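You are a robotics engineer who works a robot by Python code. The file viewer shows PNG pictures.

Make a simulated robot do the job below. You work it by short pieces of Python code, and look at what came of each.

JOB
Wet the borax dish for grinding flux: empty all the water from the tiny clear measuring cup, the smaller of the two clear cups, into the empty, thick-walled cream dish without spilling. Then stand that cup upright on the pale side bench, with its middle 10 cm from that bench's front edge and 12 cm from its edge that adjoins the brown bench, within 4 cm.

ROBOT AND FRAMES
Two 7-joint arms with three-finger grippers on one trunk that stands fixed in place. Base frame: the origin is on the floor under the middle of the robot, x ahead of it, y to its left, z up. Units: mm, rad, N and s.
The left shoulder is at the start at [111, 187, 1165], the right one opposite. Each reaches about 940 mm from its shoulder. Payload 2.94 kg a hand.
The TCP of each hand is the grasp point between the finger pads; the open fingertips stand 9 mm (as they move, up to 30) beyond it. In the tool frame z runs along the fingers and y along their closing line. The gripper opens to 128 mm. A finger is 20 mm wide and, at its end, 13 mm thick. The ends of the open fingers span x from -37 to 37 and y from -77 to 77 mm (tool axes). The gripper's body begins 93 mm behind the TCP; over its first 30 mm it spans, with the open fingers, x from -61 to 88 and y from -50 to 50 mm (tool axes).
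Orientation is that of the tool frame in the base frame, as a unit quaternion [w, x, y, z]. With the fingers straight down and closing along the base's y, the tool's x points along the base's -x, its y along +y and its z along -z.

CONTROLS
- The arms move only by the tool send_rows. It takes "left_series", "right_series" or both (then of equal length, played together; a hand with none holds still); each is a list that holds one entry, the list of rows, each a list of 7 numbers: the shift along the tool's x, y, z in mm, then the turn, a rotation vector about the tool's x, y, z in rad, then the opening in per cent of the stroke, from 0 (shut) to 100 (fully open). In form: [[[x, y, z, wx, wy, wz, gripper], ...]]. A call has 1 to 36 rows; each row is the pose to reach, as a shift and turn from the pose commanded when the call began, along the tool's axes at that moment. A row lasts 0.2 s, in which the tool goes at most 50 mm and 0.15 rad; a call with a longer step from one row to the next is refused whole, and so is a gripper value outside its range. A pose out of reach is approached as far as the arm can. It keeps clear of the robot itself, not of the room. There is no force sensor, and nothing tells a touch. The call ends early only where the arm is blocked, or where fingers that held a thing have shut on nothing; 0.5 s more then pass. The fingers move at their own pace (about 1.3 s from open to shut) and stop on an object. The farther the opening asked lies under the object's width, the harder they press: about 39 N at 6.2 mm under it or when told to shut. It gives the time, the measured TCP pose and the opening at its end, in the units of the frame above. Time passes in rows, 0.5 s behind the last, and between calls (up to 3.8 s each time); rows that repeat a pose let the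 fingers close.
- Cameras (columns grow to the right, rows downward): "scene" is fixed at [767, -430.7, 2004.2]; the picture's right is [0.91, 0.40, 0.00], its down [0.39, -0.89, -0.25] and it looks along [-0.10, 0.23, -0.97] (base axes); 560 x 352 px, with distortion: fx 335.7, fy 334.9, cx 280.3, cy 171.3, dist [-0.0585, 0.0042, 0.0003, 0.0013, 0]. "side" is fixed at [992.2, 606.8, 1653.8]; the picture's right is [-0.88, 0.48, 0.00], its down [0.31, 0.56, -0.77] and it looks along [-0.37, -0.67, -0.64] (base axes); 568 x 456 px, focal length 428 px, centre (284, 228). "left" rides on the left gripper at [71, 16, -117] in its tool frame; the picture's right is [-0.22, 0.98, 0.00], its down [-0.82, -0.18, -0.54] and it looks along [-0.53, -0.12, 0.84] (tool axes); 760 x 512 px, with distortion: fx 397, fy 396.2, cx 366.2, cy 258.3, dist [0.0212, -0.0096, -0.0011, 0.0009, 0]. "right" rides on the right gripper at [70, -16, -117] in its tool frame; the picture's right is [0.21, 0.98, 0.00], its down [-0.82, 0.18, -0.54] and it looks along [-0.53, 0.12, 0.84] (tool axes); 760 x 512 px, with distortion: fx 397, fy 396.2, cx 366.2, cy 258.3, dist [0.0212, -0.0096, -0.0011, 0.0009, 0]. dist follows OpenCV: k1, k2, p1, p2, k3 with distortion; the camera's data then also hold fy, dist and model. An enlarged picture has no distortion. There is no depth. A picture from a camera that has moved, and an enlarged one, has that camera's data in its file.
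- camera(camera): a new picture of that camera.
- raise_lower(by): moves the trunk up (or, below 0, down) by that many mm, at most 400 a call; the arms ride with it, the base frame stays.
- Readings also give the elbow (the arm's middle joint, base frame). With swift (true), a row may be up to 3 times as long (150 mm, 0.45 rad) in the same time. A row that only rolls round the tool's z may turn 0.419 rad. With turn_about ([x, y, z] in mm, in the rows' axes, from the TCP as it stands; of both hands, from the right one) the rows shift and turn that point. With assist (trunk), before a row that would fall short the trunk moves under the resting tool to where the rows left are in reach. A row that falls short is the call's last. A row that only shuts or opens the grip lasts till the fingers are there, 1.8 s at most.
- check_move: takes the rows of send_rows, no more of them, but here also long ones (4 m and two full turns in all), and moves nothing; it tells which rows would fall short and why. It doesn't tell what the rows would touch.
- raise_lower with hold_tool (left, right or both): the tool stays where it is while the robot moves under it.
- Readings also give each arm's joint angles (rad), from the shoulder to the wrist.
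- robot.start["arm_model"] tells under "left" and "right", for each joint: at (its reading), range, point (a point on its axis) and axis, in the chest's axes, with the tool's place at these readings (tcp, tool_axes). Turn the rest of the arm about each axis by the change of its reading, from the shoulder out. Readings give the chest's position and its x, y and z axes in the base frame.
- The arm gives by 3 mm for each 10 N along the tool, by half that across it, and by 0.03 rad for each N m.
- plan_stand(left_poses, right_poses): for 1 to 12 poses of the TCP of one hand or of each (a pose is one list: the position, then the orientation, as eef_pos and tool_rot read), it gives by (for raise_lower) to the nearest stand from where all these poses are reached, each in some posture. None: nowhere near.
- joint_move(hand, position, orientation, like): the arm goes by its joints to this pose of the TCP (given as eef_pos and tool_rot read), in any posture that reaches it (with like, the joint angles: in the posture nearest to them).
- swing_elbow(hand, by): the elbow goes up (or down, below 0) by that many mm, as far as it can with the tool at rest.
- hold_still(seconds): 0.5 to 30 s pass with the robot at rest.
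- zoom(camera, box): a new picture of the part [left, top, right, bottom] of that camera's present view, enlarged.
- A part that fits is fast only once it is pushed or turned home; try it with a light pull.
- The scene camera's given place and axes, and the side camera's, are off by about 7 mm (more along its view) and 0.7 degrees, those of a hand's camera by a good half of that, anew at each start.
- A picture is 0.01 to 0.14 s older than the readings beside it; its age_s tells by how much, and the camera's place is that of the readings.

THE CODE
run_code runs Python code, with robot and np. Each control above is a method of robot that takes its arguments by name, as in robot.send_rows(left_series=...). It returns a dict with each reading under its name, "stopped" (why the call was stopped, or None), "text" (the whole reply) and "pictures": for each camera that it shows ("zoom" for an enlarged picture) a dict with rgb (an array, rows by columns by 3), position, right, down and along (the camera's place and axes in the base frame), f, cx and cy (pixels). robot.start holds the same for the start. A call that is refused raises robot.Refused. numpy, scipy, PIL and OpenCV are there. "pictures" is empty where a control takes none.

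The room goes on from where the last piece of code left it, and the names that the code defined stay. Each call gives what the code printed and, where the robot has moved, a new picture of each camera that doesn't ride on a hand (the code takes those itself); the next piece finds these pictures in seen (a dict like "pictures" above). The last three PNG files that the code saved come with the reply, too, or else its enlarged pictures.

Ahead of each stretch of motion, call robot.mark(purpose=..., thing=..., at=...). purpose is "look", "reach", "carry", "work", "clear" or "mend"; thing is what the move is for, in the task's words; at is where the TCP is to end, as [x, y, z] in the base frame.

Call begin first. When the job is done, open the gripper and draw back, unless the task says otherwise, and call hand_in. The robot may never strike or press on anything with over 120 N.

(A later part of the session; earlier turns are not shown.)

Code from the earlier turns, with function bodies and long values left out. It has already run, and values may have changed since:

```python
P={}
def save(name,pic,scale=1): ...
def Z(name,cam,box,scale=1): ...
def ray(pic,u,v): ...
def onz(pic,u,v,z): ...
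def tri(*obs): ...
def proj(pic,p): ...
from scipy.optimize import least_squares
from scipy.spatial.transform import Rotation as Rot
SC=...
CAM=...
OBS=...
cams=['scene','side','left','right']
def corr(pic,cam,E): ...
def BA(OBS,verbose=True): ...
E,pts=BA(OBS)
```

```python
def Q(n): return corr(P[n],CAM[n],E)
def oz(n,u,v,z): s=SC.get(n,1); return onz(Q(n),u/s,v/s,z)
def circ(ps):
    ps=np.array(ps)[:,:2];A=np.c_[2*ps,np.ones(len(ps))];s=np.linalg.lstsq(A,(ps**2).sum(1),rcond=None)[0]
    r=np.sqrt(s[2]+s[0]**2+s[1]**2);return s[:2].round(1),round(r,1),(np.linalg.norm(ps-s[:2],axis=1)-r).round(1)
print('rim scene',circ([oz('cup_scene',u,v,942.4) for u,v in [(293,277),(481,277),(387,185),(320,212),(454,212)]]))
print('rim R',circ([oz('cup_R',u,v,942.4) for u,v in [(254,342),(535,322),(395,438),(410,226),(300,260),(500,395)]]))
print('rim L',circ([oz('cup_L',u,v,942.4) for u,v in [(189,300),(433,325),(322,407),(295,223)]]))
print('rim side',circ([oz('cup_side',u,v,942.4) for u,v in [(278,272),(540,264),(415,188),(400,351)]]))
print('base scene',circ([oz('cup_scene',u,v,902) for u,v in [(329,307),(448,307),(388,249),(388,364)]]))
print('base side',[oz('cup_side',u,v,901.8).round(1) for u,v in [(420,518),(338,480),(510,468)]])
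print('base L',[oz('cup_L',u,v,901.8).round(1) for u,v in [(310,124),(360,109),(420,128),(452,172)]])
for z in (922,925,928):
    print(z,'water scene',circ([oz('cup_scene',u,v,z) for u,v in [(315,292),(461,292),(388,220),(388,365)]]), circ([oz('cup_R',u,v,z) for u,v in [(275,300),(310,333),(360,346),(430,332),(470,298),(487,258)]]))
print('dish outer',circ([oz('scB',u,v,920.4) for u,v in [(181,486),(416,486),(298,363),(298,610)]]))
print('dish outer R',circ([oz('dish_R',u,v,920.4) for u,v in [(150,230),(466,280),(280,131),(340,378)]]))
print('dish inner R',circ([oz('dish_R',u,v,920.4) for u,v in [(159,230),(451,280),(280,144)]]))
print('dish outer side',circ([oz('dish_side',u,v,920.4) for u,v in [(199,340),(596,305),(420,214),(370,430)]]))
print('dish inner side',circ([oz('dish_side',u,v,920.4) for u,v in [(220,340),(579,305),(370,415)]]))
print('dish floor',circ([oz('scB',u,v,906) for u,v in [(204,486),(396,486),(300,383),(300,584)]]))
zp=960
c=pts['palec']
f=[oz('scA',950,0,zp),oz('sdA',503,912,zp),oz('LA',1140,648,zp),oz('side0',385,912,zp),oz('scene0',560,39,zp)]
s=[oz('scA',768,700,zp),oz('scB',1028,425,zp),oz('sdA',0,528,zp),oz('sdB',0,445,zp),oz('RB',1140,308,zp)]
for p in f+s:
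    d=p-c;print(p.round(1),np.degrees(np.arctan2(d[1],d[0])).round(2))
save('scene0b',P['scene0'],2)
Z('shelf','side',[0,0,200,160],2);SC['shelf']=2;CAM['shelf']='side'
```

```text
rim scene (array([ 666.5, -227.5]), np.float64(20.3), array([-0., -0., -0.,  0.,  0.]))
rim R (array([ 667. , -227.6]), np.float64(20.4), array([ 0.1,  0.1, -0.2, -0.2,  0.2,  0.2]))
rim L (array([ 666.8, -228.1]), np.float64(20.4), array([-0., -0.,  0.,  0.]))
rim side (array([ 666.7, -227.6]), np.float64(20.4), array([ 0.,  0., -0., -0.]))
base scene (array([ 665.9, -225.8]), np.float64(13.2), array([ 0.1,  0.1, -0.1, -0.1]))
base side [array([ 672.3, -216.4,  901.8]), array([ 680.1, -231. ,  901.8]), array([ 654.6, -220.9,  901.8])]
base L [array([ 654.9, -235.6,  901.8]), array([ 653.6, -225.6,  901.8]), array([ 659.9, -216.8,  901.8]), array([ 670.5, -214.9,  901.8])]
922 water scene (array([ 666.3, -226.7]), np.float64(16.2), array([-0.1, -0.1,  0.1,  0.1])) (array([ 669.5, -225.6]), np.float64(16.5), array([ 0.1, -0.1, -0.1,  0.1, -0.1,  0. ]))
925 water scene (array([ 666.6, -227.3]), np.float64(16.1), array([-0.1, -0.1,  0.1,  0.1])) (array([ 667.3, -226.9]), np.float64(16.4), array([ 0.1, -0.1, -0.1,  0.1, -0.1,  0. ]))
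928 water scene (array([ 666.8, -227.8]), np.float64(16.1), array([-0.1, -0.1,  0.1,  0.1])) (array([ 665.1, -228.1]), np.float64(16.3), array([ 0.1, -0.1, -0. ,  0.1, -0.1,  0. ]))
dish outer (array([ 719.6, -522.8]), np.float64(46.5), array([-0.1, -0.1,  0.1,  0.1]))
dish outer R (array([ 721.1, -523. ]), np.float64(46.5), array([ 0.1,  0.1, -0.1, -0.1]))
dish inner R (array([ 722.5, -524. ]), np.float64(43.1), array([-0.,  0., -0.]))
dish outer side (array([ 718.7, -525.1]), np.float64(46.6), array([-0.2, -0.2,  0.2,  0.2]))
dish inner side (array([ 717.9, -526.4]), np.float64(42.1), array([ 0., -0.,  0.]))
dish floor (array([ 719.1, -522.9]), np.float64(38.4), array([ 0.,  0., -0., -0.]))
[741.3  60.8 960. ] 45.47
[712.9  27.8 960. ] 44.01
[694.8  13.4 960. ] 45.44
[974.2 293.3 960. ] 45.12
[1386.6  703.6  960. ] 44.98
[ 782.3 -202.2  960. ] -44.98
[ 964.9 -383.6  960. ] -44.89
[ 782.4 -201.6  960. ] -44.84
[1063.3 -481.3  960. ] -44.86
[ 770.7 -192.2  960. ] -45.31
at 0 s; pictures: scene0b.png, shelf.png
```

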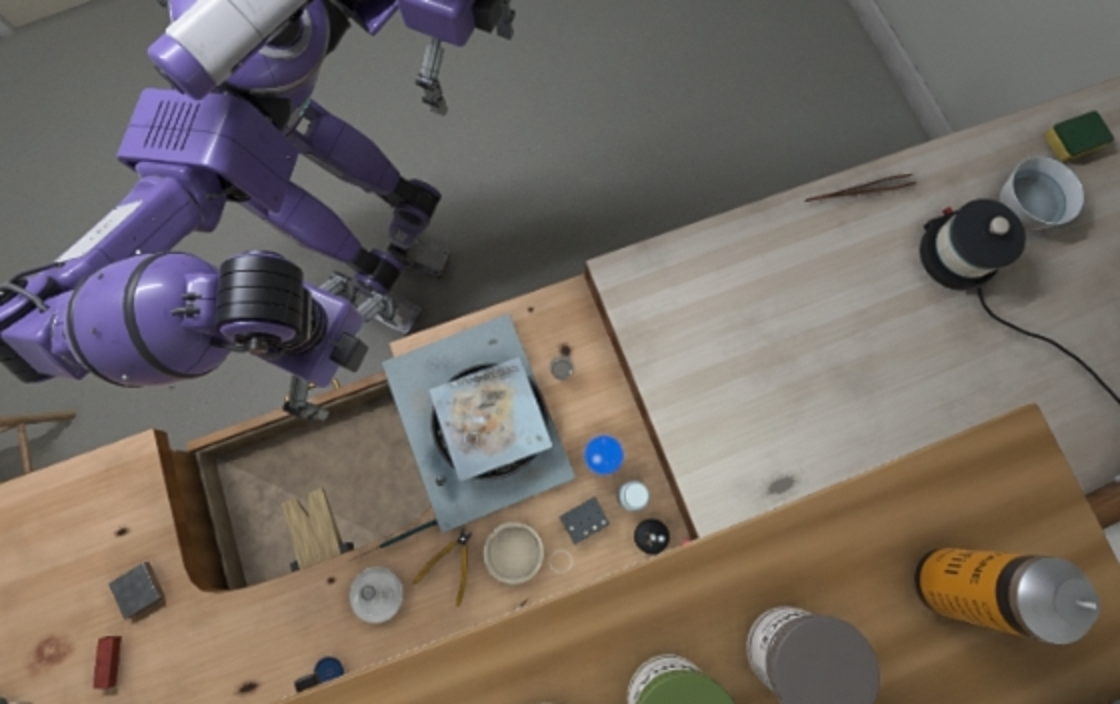

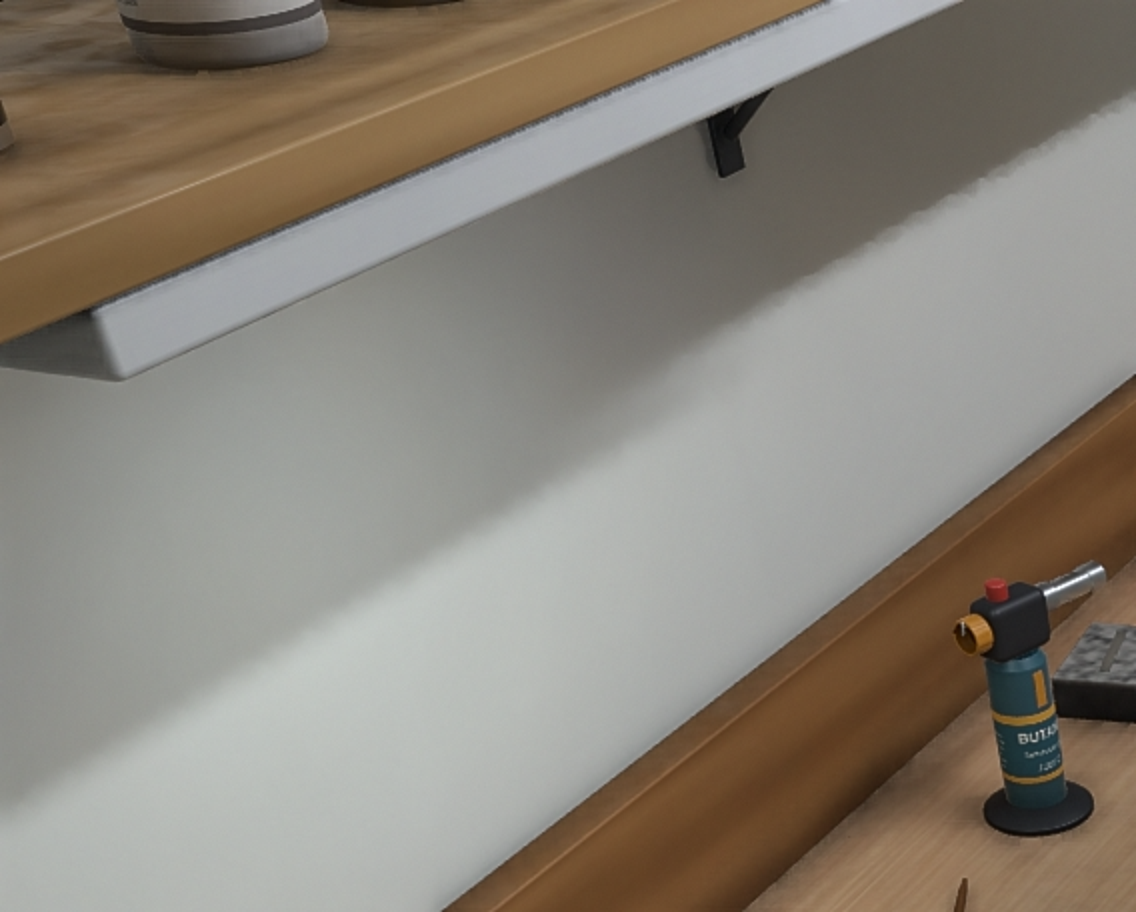

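```python
Z('gR_side','side',[245,10,345,110],2);SC['gR_side']=2;CAM['gR_side']='side'
Z('gL_side','side',[350,40,470,160],2);SC['gL_side']=2;CAM['gL_side']='side'
Z('gR_scene','scene',[100,120,240,220],2);SC['gR_scene']=2;CAM['gR_scene']='scene'
```

```text
at 0 s; pictures: gR_side.png, gL_side.png, gR_scene.png
```

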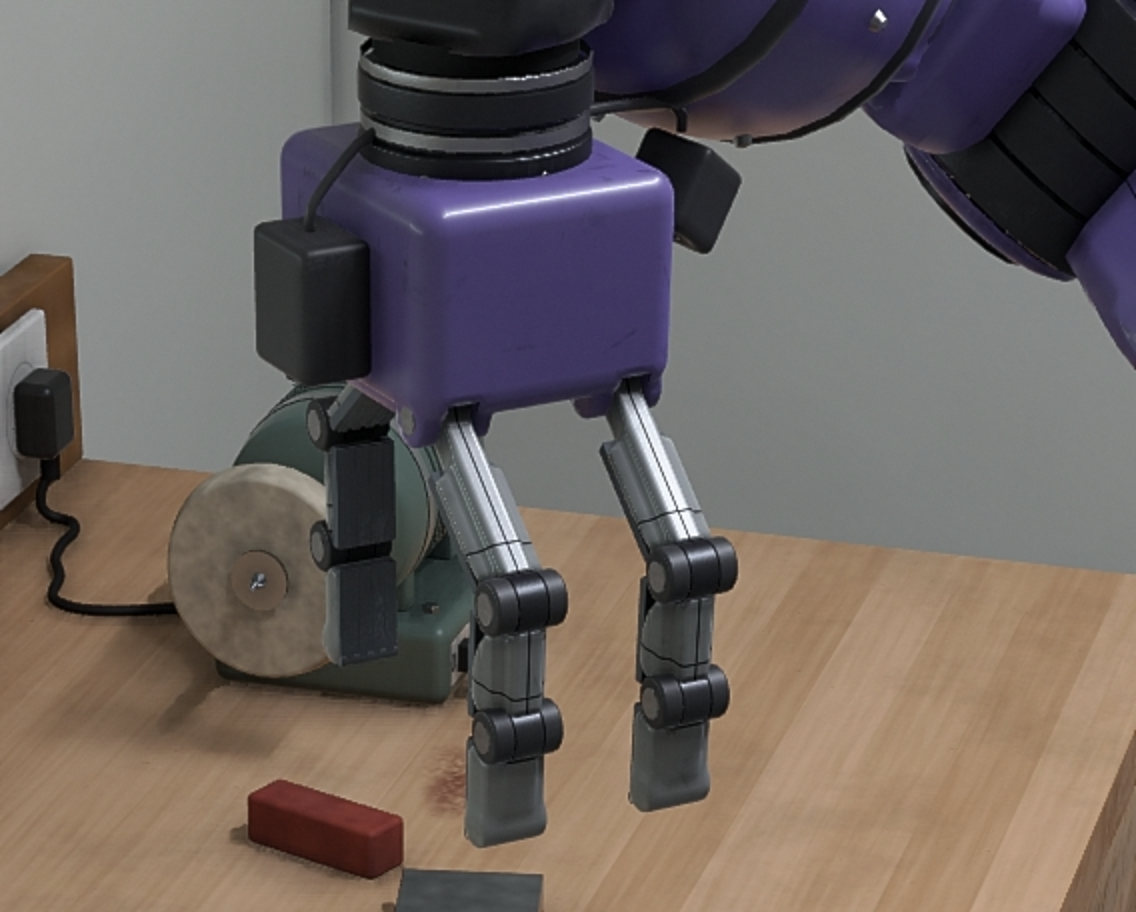

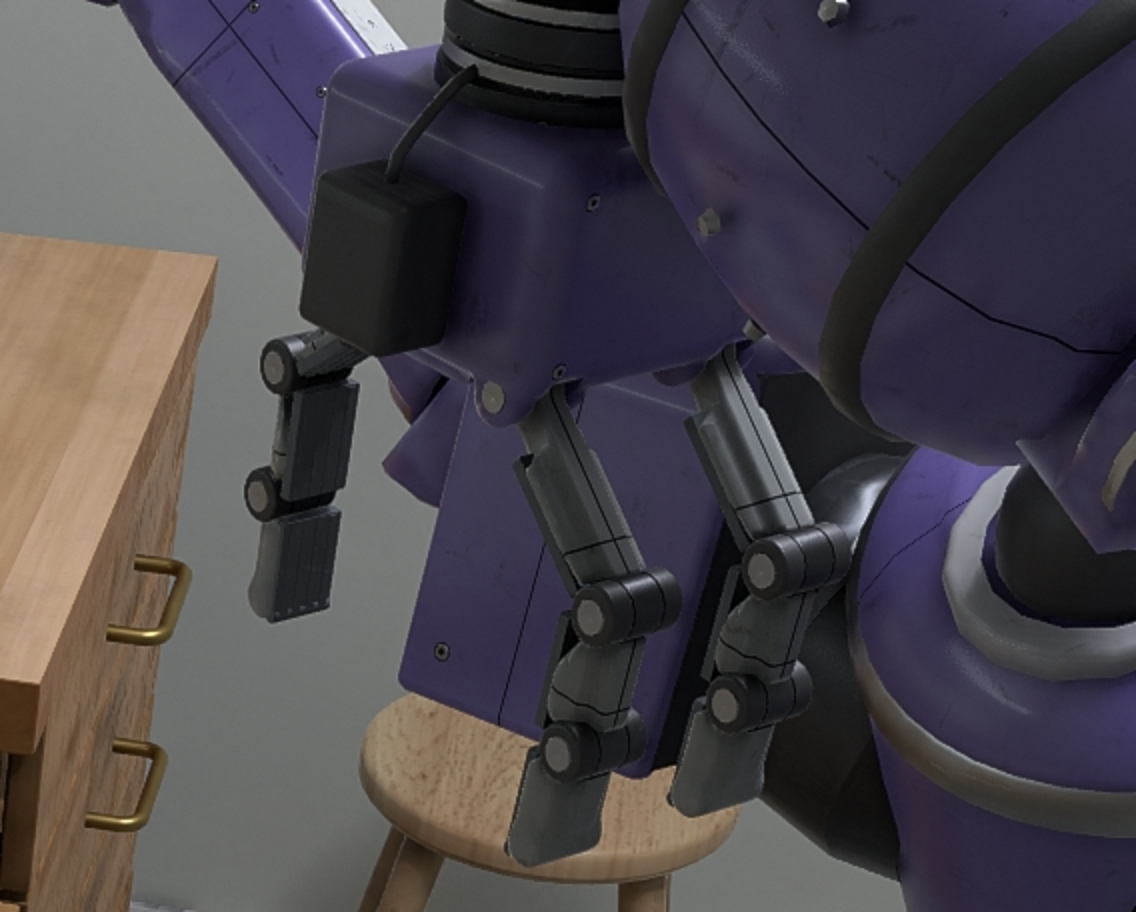

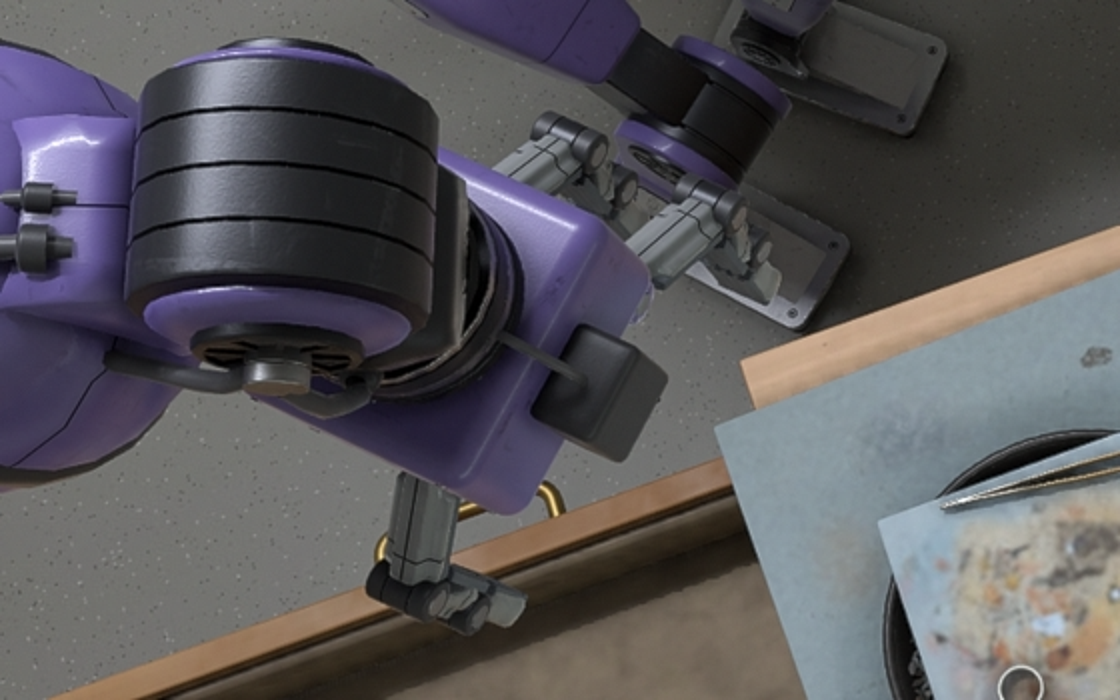

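```python
Z('fR','right',[470,170,760,512],1.5);SC['fR']=1.5;CAM['fR']='right'
Z('fR2','right',[480,175,720,420],1.5);SC['fR2']=1.5;CAM['fR2']='right'
Z('tR','right',[0,160,260,400],1.5);SC['tR']=1.5;CAM['tR']='right'
def q2R(q): return Rot.from_quat([q[1],q[2],q[3],q[0]]).as_matrix()
def R2q(R):
    q=Rot.from_matrix(R).as_quat(); return [float(q[3]),float(q[0]),float(q[1]),float(q[2])]
st=robot.start
print(robot.camera(camera='right')['text'])
```

```text
taken
at 0 s; pictures: fR.png, fR2.png, tR.png
```

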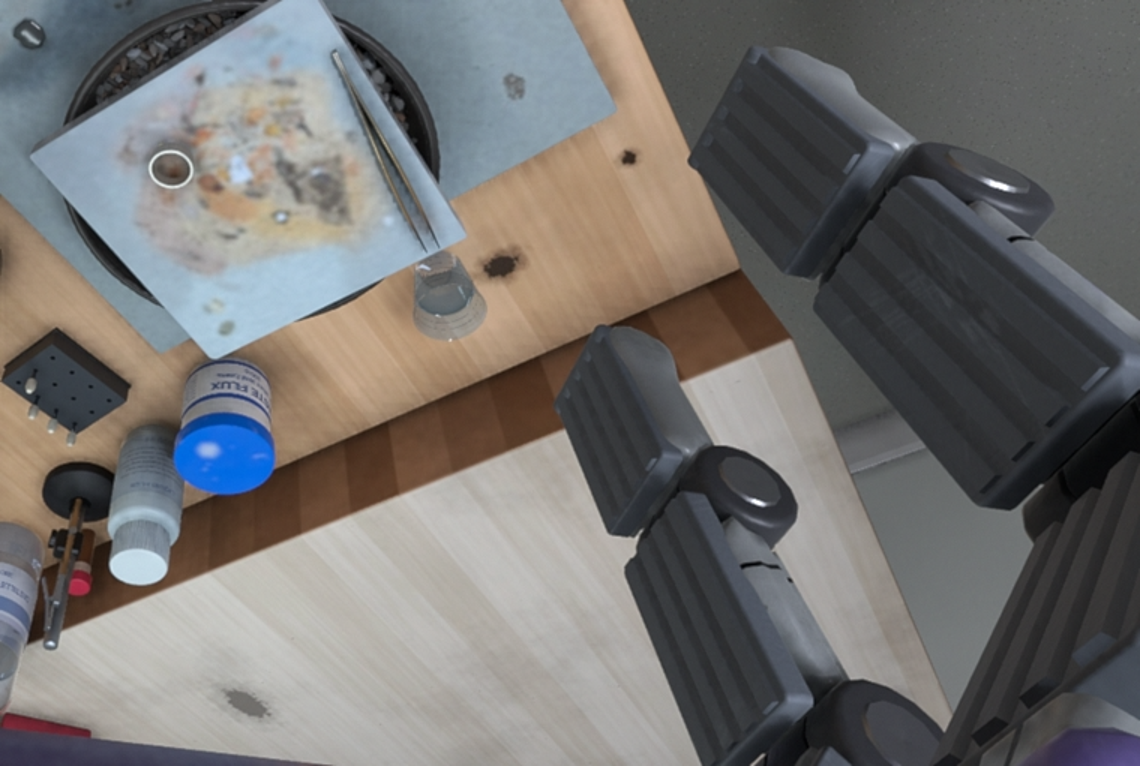

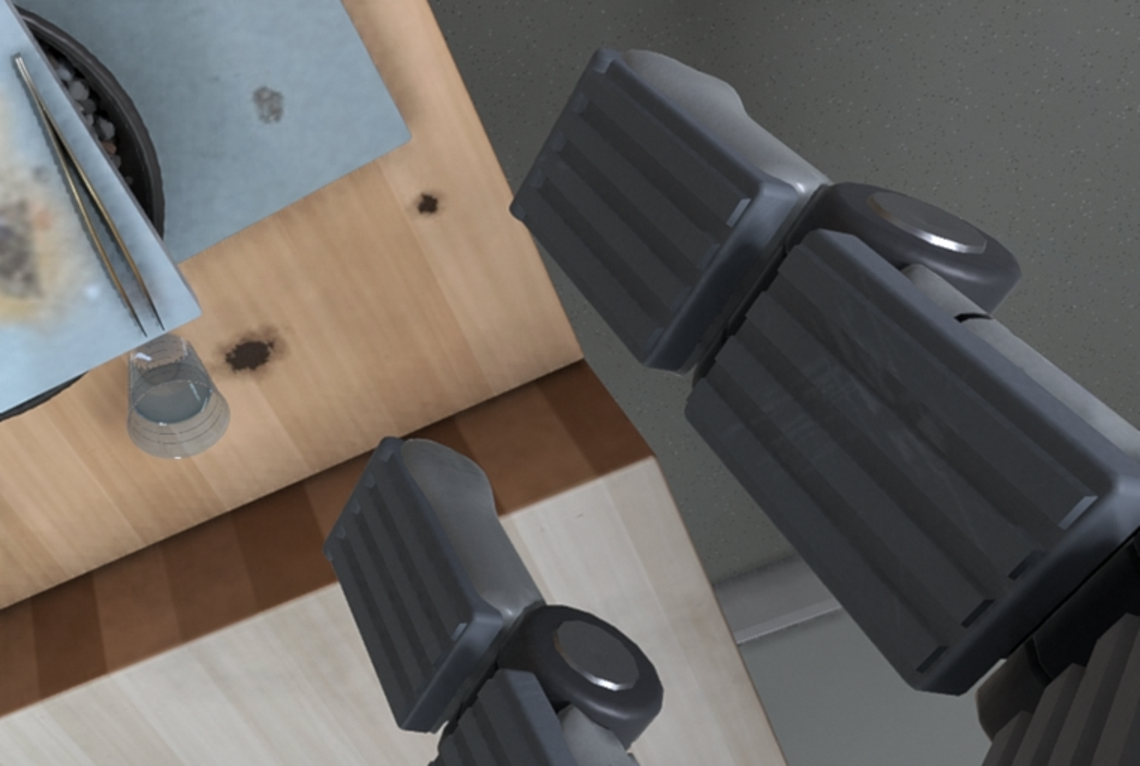

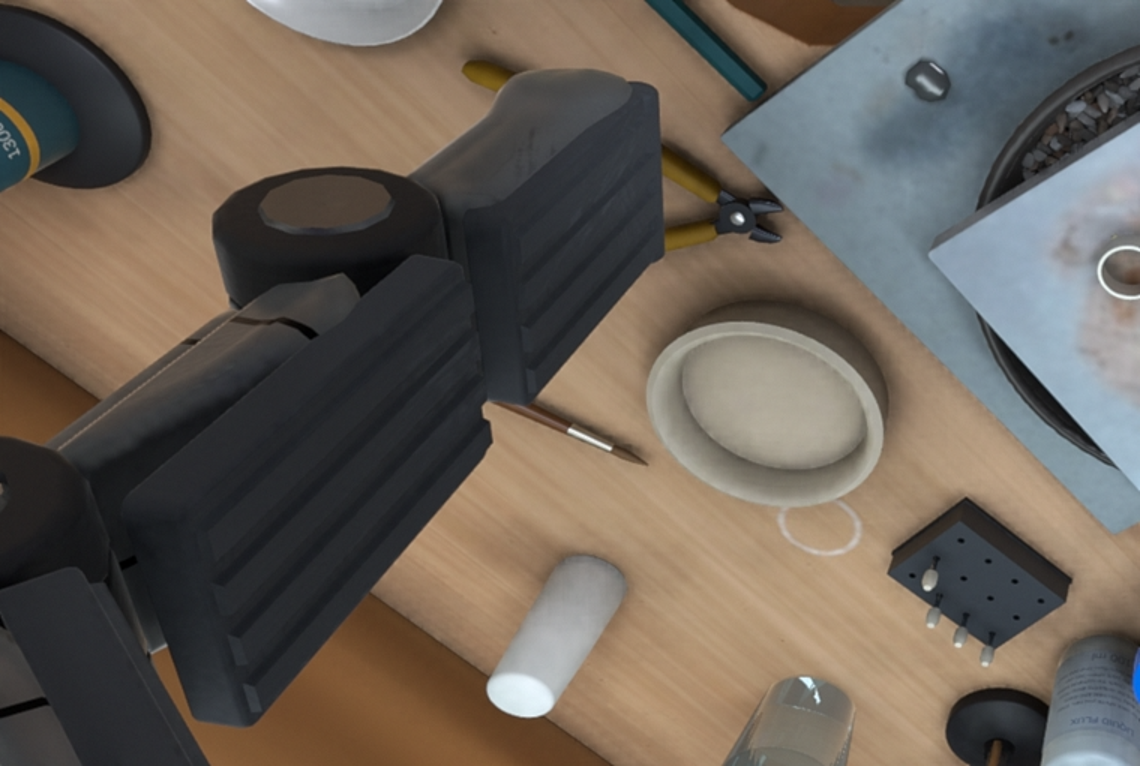

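```python
def tool_ray(n,u,v,pos,R,corrected=True):
    s=SC.get(n,1);o,d=ray(Q(n) if corrected else P[n],u/s,v/s)
    return R.T@(o-pos),R.T@d
pR=np.array(st['right_eef_pos']);RR=q2R(st['right_tool_rot'])
for cor in (True,False):
  print('corrected',cor)
  for n,u,v,y in [('fR2',597,49,64),('fR2',509,209,64),('fR2',765,182,64),('fR2',645,366,64),('fR2',385,437,64),('fR2',323,549,64),('fR2',478,617,64),('fR2',399,727,64),('fR2',1114,480,64),('fR2',914,690,64),('tR',659,86,-64),('tR',665,258,-64),('tR',508,207,-64),('tR',530,404,-64),('tR',190,510,-64),('tR',250,726,-64)]:
    o,d=tool_ray(n,u,v,pR,RR,cor);print(n,u,v,(o+d*(y-o[1])/d[1]).round(1))
print('side cam')
for u,v,y in [(484,609,73),(565,595,73),(484,739,73),(560,725,73),(657,577,73),(736,560,73),(470,843,77),(545,833,77),(637,810,77),(708,800,77),(440,215,50),(440,410,50),(668,175,50),(668,368,50),(408,420,38)]:
    o,d=tool_ray('gR_side',u,v,pR,RR);print(u,v,(o+d*(y-o[1])/d[1]).round(1))
for u,v,x in [(408,420,-40),(484,609,-38),(484,739,-38),(283,150,-42),(283,365,-42),(435,215,-42),(435,410,-42),(257,225,-61),(305,255,-61),(305,383,-61)]:
    o,d=tool_ray('gR_side',u,v,pR,RR);print(u,v,(o+d*(x-o[0])/d[0]).round(1))
```

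```text
corrected True
fR2 597 49 [34.1 64.   8.9]
fR2 509 209 [14.5 64.   8.9]
fR2 765 182 [ 34.8  64.  -20.7]
fR2 645 366 [ 15.4  64.  -21.1]
fR2 385 437 [-19.3  64.    8.5]
fR2 323 549 [-39.4  64.    8.5]
fR2 478 617 [-18.4  64.  -21.3]
fR2 399 727 [-37.7  64.  -20.7]
fR2 1114 480 [ 34.6  64.  -56.7]
fR2 914 690 [ 15.8  64.  -57. ]
tR 659 86 [  7.7 -64.    7.6]
tR 665 258 [-12.7 -64.    7.6]
tR 508 207 [  9.8 -64.  -22.3]
tR 530 404 [-10.2 -64.  -22.3]
tR 190 510 [  9.5 -64.  -58.1]
tR 250 726 [ -8.6 -64.  -58.5]
corrected False
fR2 597 49 [34.6 64.   4. ]
fR2 509 209 [15.  64.   3.9]
fR2 765 182 [ 35.3  64.  -25.4]
fR2 645 366 [ 15.8  64.  -25.9]
fR2 385 437 [-18.8  64.    3.4]
fR2 323 549 [-38.9  64.    3.3]
fR2 478 617 [-18.   64.  -26.2]
fR2 399 727 [-37.4  64.  -25.7]
fR2 1114 480 [ 35.1  64.  -61.3]
fR2 914 690 [ 16.2  64.  -61.7]
tR 659 86 [  8.2 -64.    3.3]
tR 665 258 [-12.2 -64.    3.2]
tR 508 207 [ 10.6 -64.  -27. ]
tR 530 404 [ -9.3 -64.  -27. ]
tR 190 510 [ 10.7 -64.  -62.8]
tR 250 726 [ -7.2 -64.  -63.3]
side cam
484 609 [-38.3  73.  -58.5]
565 595 [-13.2  73.  -58.1]
484 739 [-37.8  73.  -22.4]
560 725 [-13.8  73.  -22. ]
657 577 [ 15.8  73.  -58.3]
736 560 [ 41.2  73.  -58.8]
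470 843 [-44.1  77.    4.8]
545 833 [-20.   77.    6.5]
637 810 [ 9.9 77.   5.6]
708 800 [33.5 77.   7.2]
440 215 [ -40.1   50.  -153.2]
440 410 [ -39.8   50.  -104.3]
668 175 [  28.2   50.  -154.9]
668 368 [  30.7   50.  -105.4]
408 420 [-43.   38.  -98.8]
408 420 [-40.   32.2 -96.7]
484 609 [-38.   72.4 -58.2]
484 739 [-38.   73.3 -22.6]
283 150 [ -42.   -37.3 -149. ]
283 365 [-42.  -39.9 -91.5]
435 215 [ -42.    50.9 -153.7]
435 410 [ -42.    51.4 -105. ]
257 225 [ -61.   -15.3 -137.3]
305 255 [ -61.    13.6 -136.9]
305 383 [ -61.    12.3 -103.7]
at 0 s; pictures: none, as the robot has not moved
```

```python
pL=np.array(st['left_eef_pos']);RL=q2R(st['left_tool_rot'])
KNOWN=[('fR2',597,49,pR+RR@[36.7,64,8.7]),('fR2',509,209,pR+RR@[17.3,64,8.7]),('fR2',385,437,pR+RR@[-17.3,64,8.7]),('fR2',323,549,pR+RR@[-36.7,64,8.7]),('tR',659,86,pR+RR@[9.7,-64,8.7]),('tR',665,258,pR+RR@[-9.7,-64,8.7])]
def BA(OBS,verbose=True):
    names=list(OBS)
    x0=np.concatenate([np.zeros(24)]+[tri(*[(n,u/SC.get(n,1),v/SC.get(n,1)) for n,u,v in OBS[k]])[0] for k in names])
    un=np.array([1,1,1,1e-3,1e-3,1e-3])
    def res(x):
        E={c:x[6*i:6*i+6]*un for i,c in enumerate(cams)}
        pts=dict(zip(names,x[24:].reshape(-1,3)))
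        r=[]
        for c in cams:
            s=1 if c in('scene','side') else .55
            r+=list(E[c]/(s*np.array([4,4,7,.007,.007,.007])))
        Qs={n:corr(P[n],CAM[n],E) for n in CAM}
        for n,u,v,p in [(n,u,v,pts[k]) for k in names for n,u,v in OBS[k]]+KNOWN:
            s=SC.get(n,1);q=Qs[n]
            d=np.linalg.norm(p-q['position'])
            r+=list((proj(q,p)[0]-np.array([u,v])/s)/q['f']*d/0.5)
        for k in ('knot2','stain'): r.append((pts[k][2]-pts['knot'][2])/.3)
        for k in ('matc1','matc3','matc4'): r.append((pts[k][2]-pts['spot'][2])/.6)
        r.append((pts['palec'][2]-pts['paleknot'][2])/1)
        return np.array(r)
    s=least_squares(res,x0,loss='soft_l1',f_scale=2)
    x=s.x
    E={c:x[6*i:6*i+6]*un for i,c in enumerate(cams)}
    pts=dict(zip(names,x[24:].reshape(-1,3)))
    if verbose:
        print('rms',np.sqrt(np.mean(s.fun**2)),np.abs(s.fun).max())
        for c in cams: print(c,E[c][:3].round(1),np.degrees(E[c][3:]).round(2))
        for k in ('knot','cuprim','dishrim','palec','boardc1','boardc3'): print(k,pts[k].round(1))
        cov=np.linalg.inv(s.jac.T@s.jac); print('sd',np.sqrt(np.diag(cov))[24:27])
    return E,pts
E,pts=BA(OBS)
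TH=8.7
def RB(beta,phi):
    b=np.radians(beta);p=np.radians(phi-TH);e=np.array([np.cos(b),np.sin(b),0]);Zz=np.array([0,0,1.])
    z=-Zz*np.cos(p)-e*np.sin(p);y=e*np.cos(p)-Zz*np.sin(p)
    return np.stack([np.cross(y,z),y,z],1)
RIM=np.array([0,4.5,14.]);LIP=RIM+20.4*np.array([0,np.cos(np.radians(TH)),np.sin(np.radians(TH))])
def pose(pt,loc,beta,phi):
    R=RB(beta,phi);return np.array(pt,float)-R@loc,R
def pl(ps): return [list(map(float,p))+R2q(R) for p,R in ps]
A_=np.array([1,-1,0])/2**.5;B_=np.array([1,1,0])/2**.5
C=pts['cuprim'];D=pts['dishrim'];T=pts['palec']+100*A_+120*B_
print('target',T)
for b in (110,135,160,200): print('grasp',b,robot.plan_stand(right_poses=pl([pose(C,RIM,b,0)]))['text'])
for b in (0,45,90,135): print('place',b,robot.plan_stand(right_poses=pl([pose(T+[0,0,41],RIM,b,0),pose(T+[0,0,91],RIM,b,0)]))['text'])
for b in (180,200,225,250):
    print('pour',b,robot.plan_stand(right_poses=pl([pose(D+[0,0,110],LIP,b,0),pose(D+[0,0,45],LIP,b,40),pose(D+[0,0,25],LIP,b,80),pose(D+[0,0,50],LIP,b,105)]))['text'])
```

```text
rms 0.6229402519272803 1.7326127970737932
scene [-2.1  2.7  2.3] [-0.26 -0.62 -0.58]
side [ 1.2 -1.5 -0.6] [ 0.12  0.35 -0.47]
left [ 0.5  1.  -4.4] [-0.11  0.01  0.31]
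right [ 1.5 -3.8  3.2] [ 0.23 -0.34 -0.07]
knot [ 655.5 -192.1  901. ]
cuprim [ 664.5 -227.8  941.7]
dishrim [ 716.7 -523.9  919.7]
palec [629.4 -51.1 959. ]
boardc1 [ 599.4 -245.4  964.5]
boardc3 [ 599.4 -457.9  965.1]
sd [1.33572812 1.12085932 1.70803041]
target [785.0009132  -36.98254858 959.03221921]
grasp 110 by: 0.0
grasp 135 by: 0.0
grasp 160 by: 100.0
grasp 200 by: 100.0
place 0 by: None
place 45 by: None
place 90 by: None
place 135 by: None
pour 180 by: None
pour 200 by: None
pour 225 by: None
pour 250 by: None
at 0 s; pictures: scene, side
```

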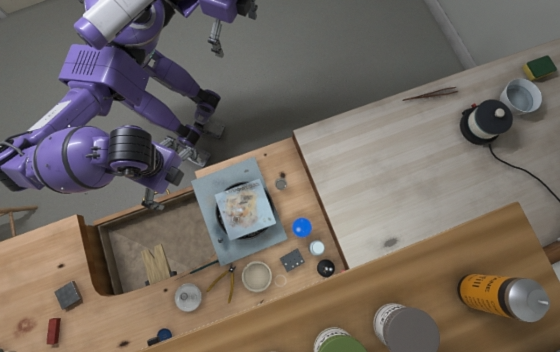

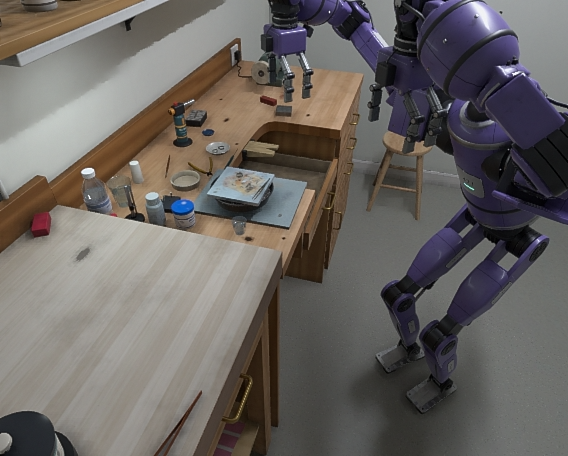

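```python
from scipy.optimize import brentq, minimize
RC_,HC,TAP=20.4,41.0,np.radians(8.7)
ZT=29.6
def grip(theta,overlap=8,ny=np.sin(TAP),verbose=False):
    # cup axis in the tool frame; tool +x is the far/upper side
    nx=np.sin(np.radians(theta));n=np.array([nx,ny,-np.sqrt(1-nx*nx-ny*ny)])
    ey=np.array([0,1.,0])-n*n[1];ey/=np.linalg.norm(ey);ex=np.cross(ey,n)   # cup frame (ex,ey,n)
    def ymax(x,z):
        f=lambda y:(lambda p:np.linalg.norm(p-n*(p@n))-(RC_+np.tan(TAP)*(p@n)))(np.array([x,y,z]))
        if f(0)>0: return -99
        y=brentq(f,0,40)
        return y if np.array([x,y,z])@n<=0 else -99
    def edge(x,zt):
        zs=np.arange(-15,zt+.01,.1);ys=[ymax(x,z) for z in zs];i=int(np.argmax(ys));return ys[i],zs[i]
    best=None
    for a in np.arange(10,17.6,.25):
        yA,zA=edge(a,25);zt=zA+overlap;yB,zB=edge(a-34,zt)
        if best is None or abs(yA-yB)<best[0]: best=(abs(yA-yB),a,yA,zA,yB,zB,zt)
    _,a,yA,zA,yB,zB,zt=best
    yT=-RC_*np.sqrt(1-ny*ny);yF=(yA+yB)/2;w=yF-yT
    rim=np.array([17-a,-(yF+yT)/2,ZT-zt])
    low=min((np.array([x,y,ZT])-rim)@n for x in(-37,37) for y in (w/2,24))
    lowT=min((np.array([x,y,ZT])-rim)@n for x in(-10,10) for y in (-w/2-13,-37))
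    if verbose: print(theta,'w',round(w,1),'rim',rim.round(1),'A',np.round([a,yA,zA],1),'B',np.round([a-34,yB,zB],1),'lowest over table',round(HC+low,1),round(HC+lowT,1))
    return dict(n=n,M=np.stack([ex,ey,n],1),rim=rim,w=w)
G={t:grip(t,verbose=True) for t in (0,15,20,25,30)}
AM=st['arm_model']['right']
def fk(q,chest=None,am=AM):
    cp,ca=(np.array(st['chest position']),np.array(st['chest axes']).T) if chest is None else chest
    R=np.eye(3);t=np.zeros(3);js=[]
    for i in range(7):
        p=np.array(am['point'][i]);js.append(cp+ca@(R@p+t))
        Ri=Rot.from_rotvec(np.array(am['axis'][i])*(q[i]-am['at'][i])).as_matrix()
        t=R@(p-Ri@p)+t;R=R@Ri
    return cp+ca@(R@am['tcp']+t),ca@R@np.array(am['tool_axes']).T,np.array(js)
print(fk(AM['at']))
print(fk(st['arm_model']['left']['at'],am=st['arm_model']['left']))
```

```text
0 w 31.3 rim [ 0.   4.5 19.8] A [17.  11.1  1.8] B [-17.   11.1   1.8] lowest over table 33.0 25.0
15 w 30.3 rim [ 0.5  5.  15.4] A [16.5 10.2  6.2] B [-17.5  10.   -0.5] lowest over table 19.3 18.4
20 w 30.3 rim [ 1.  5. 14.] A [16.  10.1  7.6] B [-18.   10.2  12.4] lowest over table 15.1 16.4
25 w 30.7 rim [ 2.   4.8 12.7] A [15.  10.6  8.9] B [-19.   10.5  16.9] lowest over table 11.0 14.5
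30 w 31.0 rim [ 3.   4.7 11.4] A [14.  10.8 10.2] B [-20.   10.9  18.1] lowest over table 7.1 12.7
(array([ 447.21572, -381.9    , 1210.20722]), array([[-1.00003602e+00,  1.37620000e-04,  2.75240000e-04],
       [ 2.00000000e-04,  1.00000000e+00,  0.00000000e+00],
       [-2.75240000e-04,  3.26000000e-05, -1.00003602e+00]]), array([[  81.222  , -125.9    , 1137.898  ],
       [  96.75884, -197.2    , 1134.89268],
       [ 107.13809, -292.2    , 1187.71251],
       [ 158.42197, -504.     , 1323.40191],
       [ 255.55521, -482.2    , 1374.75301],
       [ 447.16097, -381.9    , 1448.19247],
       [ 447.18308, -381.9    , 1393.1856 ]]))
(array([ 412.96058,   24.3    , 1258.48558]), array([[-1.00005593e+00, -1.35082000e-03,  4.97970000e-04],
       [-1.30000000e-03,  1.00000000e+00, -1.00000000e-03],
       [-4.97970000e-04, -1.04670000e-03, -1.00005593e+00]]), array([[  81.222  ,  125.3    , 1137.898  ],
       [ 111.04856,  186.5    , 1164.14864],
       [ 193.42736,  236.8    , 1215.20218],
       [ 391.68175,  328.     , 1350.46103],
       [ 414.96818,  235.8    , 1409.5359 ],
       [ 412.82072,   24.6    , 1496.52334],
       [ 412.84283,   24.5    , 1441.51647]]))
at 0 s; pictures: none, as the robot has not moved
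```

```python
def Rcup(beta,phi): return (Rot.from_euler('z',beta-90,degrees=True)*Rot.from_euler('x',-phi,degrees=True)).as_matrix()
def gp(g,pt,beta,phi=0,lip=False):
    R=Rcup(beta,phi)@g['M'].T
    loc=g['rim']+(RC_*g['M'][:,1] if lip else 0)
    return np.array(pt,float)-R@loc,R
lo,hi=np.array(AM['range']).T
def ik(p,R,q0,chest=None,wq=3):
    def r(q):
        a,b,_=fk(q,chest)
        return np.r_[a-p,300*Rot.from_matrix(b@R.T).as_rotvec(),wq*(q-q0)]
    s=least_squares(r,np.clip(q0,lo+.041,hi-.041),bounds=(lo+.04,hi-.04))
    return s.x,np.linalg.norm(s.fun[:6])
def rows_from(cur,ps,ws):
    p0,R0=cur
    return [list(map(float,np.r_[R0.T@(p-p0),Rot.from_matrix(R0.T@R).as_rotvec(),w/1.28])) for (p,R),w in zip(ps,ws)]
up=np.array([0,0,1.])
def keyposes(g,bg=225,bp=240,bt=260):
    return [gp(g,C+150*up,bg-60),gp(g,C+70*up,bg),gp(g,C,bg),gp(g,C+100*up,bg),gp(g,D+120*up,bp,0,True),gp(g,D+50*up,bp,35,True),gp(g,D+35*up,bp,60,True),gp(g,D+30*up,bp,80,True),gp(g,D+50*up,bp,105,True),gp(g,D+120*up,bp,30,True),gp(g,T+90*up,bt),gp(g,T+41*up,bt)]
np.set_printoptions(suppress=True,linewidth=170)
for t in (25,30):
    q=np.array(AM['at']);ks=keyposes(G[t])
    for p,R in ks:
        for _ in range(2): q,e=ik(p,R,q)
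        js=fk(q)[2];print(t,q.round(2),round(e,1),'elbow',js[3].round(),'wrist',js[5].round(),round(np.linalg.norm(js[5]-js[1])))
    try: print(robot.check_move(right_series=[rows_from((pR,RR),ks,[40]*len(ks))])['text'])
    except robot.Refused as e: print(e)
    print(robot.plan_stand(right_poses=pl(ks))['text'])
```

```text
25 [-0.74  2.53  1.57  1.41  1.74 -1.89 -0.69] 107.4 elbow [ 347. -401. 1278.] wrist [ 619. -207. 1319.] 573
25 [-0.86  2.53  1.57  1.66  1.42 -1.62 -1.49] 38.8 elbow [ 352. -407. 1253.] wrist [ 581. -159. 1238.] 518
25 [-0.99  2.53  1.57  1.7   1.33 -1.52 -1.43] 44.4 elbow [ 356. -414. 1225.] wrist [ 578. -165. 1172.] 508
25 [-0.8   2.53  1.57  1.64  1.45 -1.66 -1.52] 38.2 elbow [ 350. -404. 1265.] wrist [ 581. -158. 1266.] 524
25 [-0.93  2.37  1.53  1.09  1.44 -1.36 -2.43] 0.0 elbow [ 317. -451. 1243.] wrist [ 652. -418. 1262.] 631
25 [-1.11  2.14  1.49  1.18  2.06 -0.82 -2.6 ] 0.0 elbow [ 249. -506. 1227.] wrist [ 583. -538. 1186.] 617
25 [-1.11  2.06  1.32  1.22  2.74 -0.6  -2.96] 31.8 elbow [ 221. -521. 1228.] wrist [ 541. -584. 1141.] 610
25 [-1.11  1.97  1.34  1.35  2.82 -0.5  -2.9 ] 105.5 elbow [ 193. -531. 1234.] wrist [ 515. -577. 1145.] 586
25 [ 0.8   0.97  0.52  0.99  2.22 -1.15 -2.96] 0.0 elbow [ 232. -476.  941.] wrist [ 507. -669.  969.] 646
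25 [ 1.26  1.39 -0.09  1.28  1.29 -1.5  -2.47] 0.0 elbow [ 292. -508. 1110.] wrist [ 592. -521. 1262.] 598
25 [ 1.98  0.56 -0.76  1.16  0.77 -1.9  -2.25] 0.0 elbow [ 478. -210. 1137.] wrist [ 684.   20. 1271.] 620
25 [ 1.9   0.56 -0.77  1.2   0.75 -1.85 -2.22] 0.0 elbow [ 475. -218. 1107.] wrist [ 684.   20. 1222.] 613
right hand would fall short: row 1, 2, 3, 4, 5, 7, 8, 9, 10, 11, 12 (row 1: joint 2, 6 at its end (1 is at the shoulder); short by 113.0 mm and 0.524 rad; the last pose is in reach with the trunk moved by 100.0 mm; with assist the robot looks for a place from which the rows are in reach)
by: None
30 [-0.75  2.53  1.57  1.45  1.69 -1.93 -0.69] 118.8 elbow [ 347. -402. 1276.] wrist [ 613. -197. 1312.] 565
30 [-0.87  2.53  1.57  1.72  1.33 -1.63 -1.44] 38.8 elbow [ 353. -407. 1251.] wrist [ 568. -148. 1227.] 504
30 [-1.    2.53  1.57  1.76  1.24 -1.54 -1.38] 45.6 elbow [ 356. -415. 1222.] wrist [ 564. -156. 1162.] 495
30 [-0.81  2.53  1.57  1.7   1.37 -1.67 -1.47] 37.7 elbow [ 350. -405. 1263.] wrist [ 568. -147. 1255.] 510
30 [-0.94  2.31  1.53  1.22  1.36 -1.3  -2.33] 0.0 elbow [ 301. -466. 1243.] wrist [ 634. -410. 1250.] 610
30 [-1.11  2.1   1.47  1.3   1.93 -0.7  -2.47] 0.0 elbow [ 236. -513. 1230.] wrist [ 568. -523. 1175.] 596
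30 [-1.11  2.03  1.3   1.31  2.73 -0.46 -2.96] 25.0 elbow [ 211. -525. 1229.] wrist [ 529. -572. 1129.] 594
30 [-1.11  1.95  1.32  1.43  2.82 -0.36 -2.88] 97.4 elbow [ 186. -534. 1234.] wrist [ 507. -563. 1134.] 571
30 [ 0.68  1.    0.44  1.13  2.35 -0.94 -2.96] 0.0 elbow [ 201. -489.  941.] wrist [ 496. -648.  971.] 625
30 [ 1.16  1.46 -0.12  1.39  1.32 -1.35 -2.38] 0.0 elbow [ 267. -522. 1119.] wrist [ 577. -508. 1251.] 578
30 [ 1.96  0.6  -0.81  1.27  0.76 -1.86 -2.19] 0.0 elbow [ 476. -228. 1133.] wrist [ 665.   22. 1259.] 600
30 [ 1.89  0.6  -0.83  1.31  0.73 -1.8  -2.15] 0.0 elbow [ 473. -234. 1104.] wrist [ 665.   22. 1210.] 594
right hand would fall short: row 1, 2, 3, 4, 5, 7, 8, 9, 10, 11, 12 (row 1: joint 2, 6 at its end (1 is at the shoulder); short by 125.0 mm and 0.593 rad; the last pose is in reach with the trunk moved by 50.0 mm; with assist the robot looks for a place from which the rows are in reach)
by: None
at 0 s; pictures: scene, side
```

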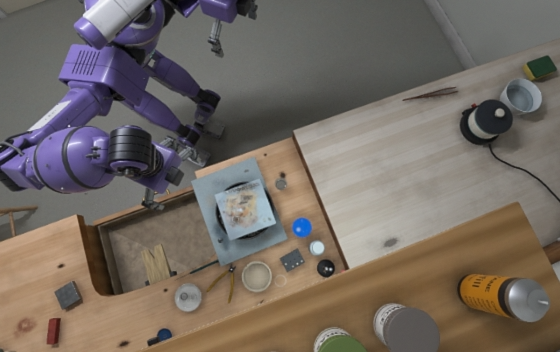

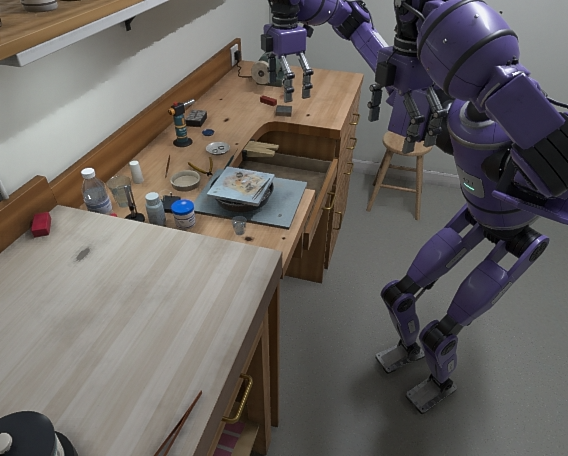

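```python
import time
t0=time.time()
S0=np.array([100,-190,1150.])
def stand(p,R):
    r=robot.plan_stand(right_poses=pl([(p,R)]));return r['by']
for el,az in ((80,0),(55,0),(30,0),(10,0),(-20,0),(-50,-30)):
    d=np.array([np.cos(np.radians(el))*np.cos(np.radians(az)),np.cos(np.radians(el))*np.sin(np.radians(az)),np.sin(np.radians(el))])
    y=np.cross(up,d);y/=np.linalg.norm(y);R=np.stack([np.cross(y,d),y,d],1)
    out=[];nn=0
    for s in range(880,1200,15):
        b=stand(S0+s*d,R);out.append((s,b))
        nn=nn+1 if b is None else 0
        if nn>=2:break
    print(el,out,round(time.time()-t0))
```

```text
80 [(880, 100.0), (895, 100.0), (910, 100.0), (925, None), (940, None)] 1
55 [(880, 100.0), (895, None), (910, None)] 1
30 [(880, None), (895, None)] 1
10 [(880, 100.0), (895, None), (910, None)] 2
-20 [(880, -200.0), (895, -300.0), (910, -200.0), (925, -200.0), (940, -100.0), (955, None), (970, None)] 2
-50 [(880, -100.0), (895, -100.0), (910, -200.0), (925, -200.0), (940, -200.0), (955, -200.0), (970, -200.0), (985, -200.0), (1000, -300.0), (1015, -300.0), (1030, -300.0), (1045, -300.0), (1060, -300.0), (1075, -300.0), (1090, -300.0), (1105, -300.0), (1120, -300.0), (1135, -300.0), (1150, -300.0), (1165, -300.0), (1180, None), (1195, None)] 5
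at 0 s; pictures: scene, side
```

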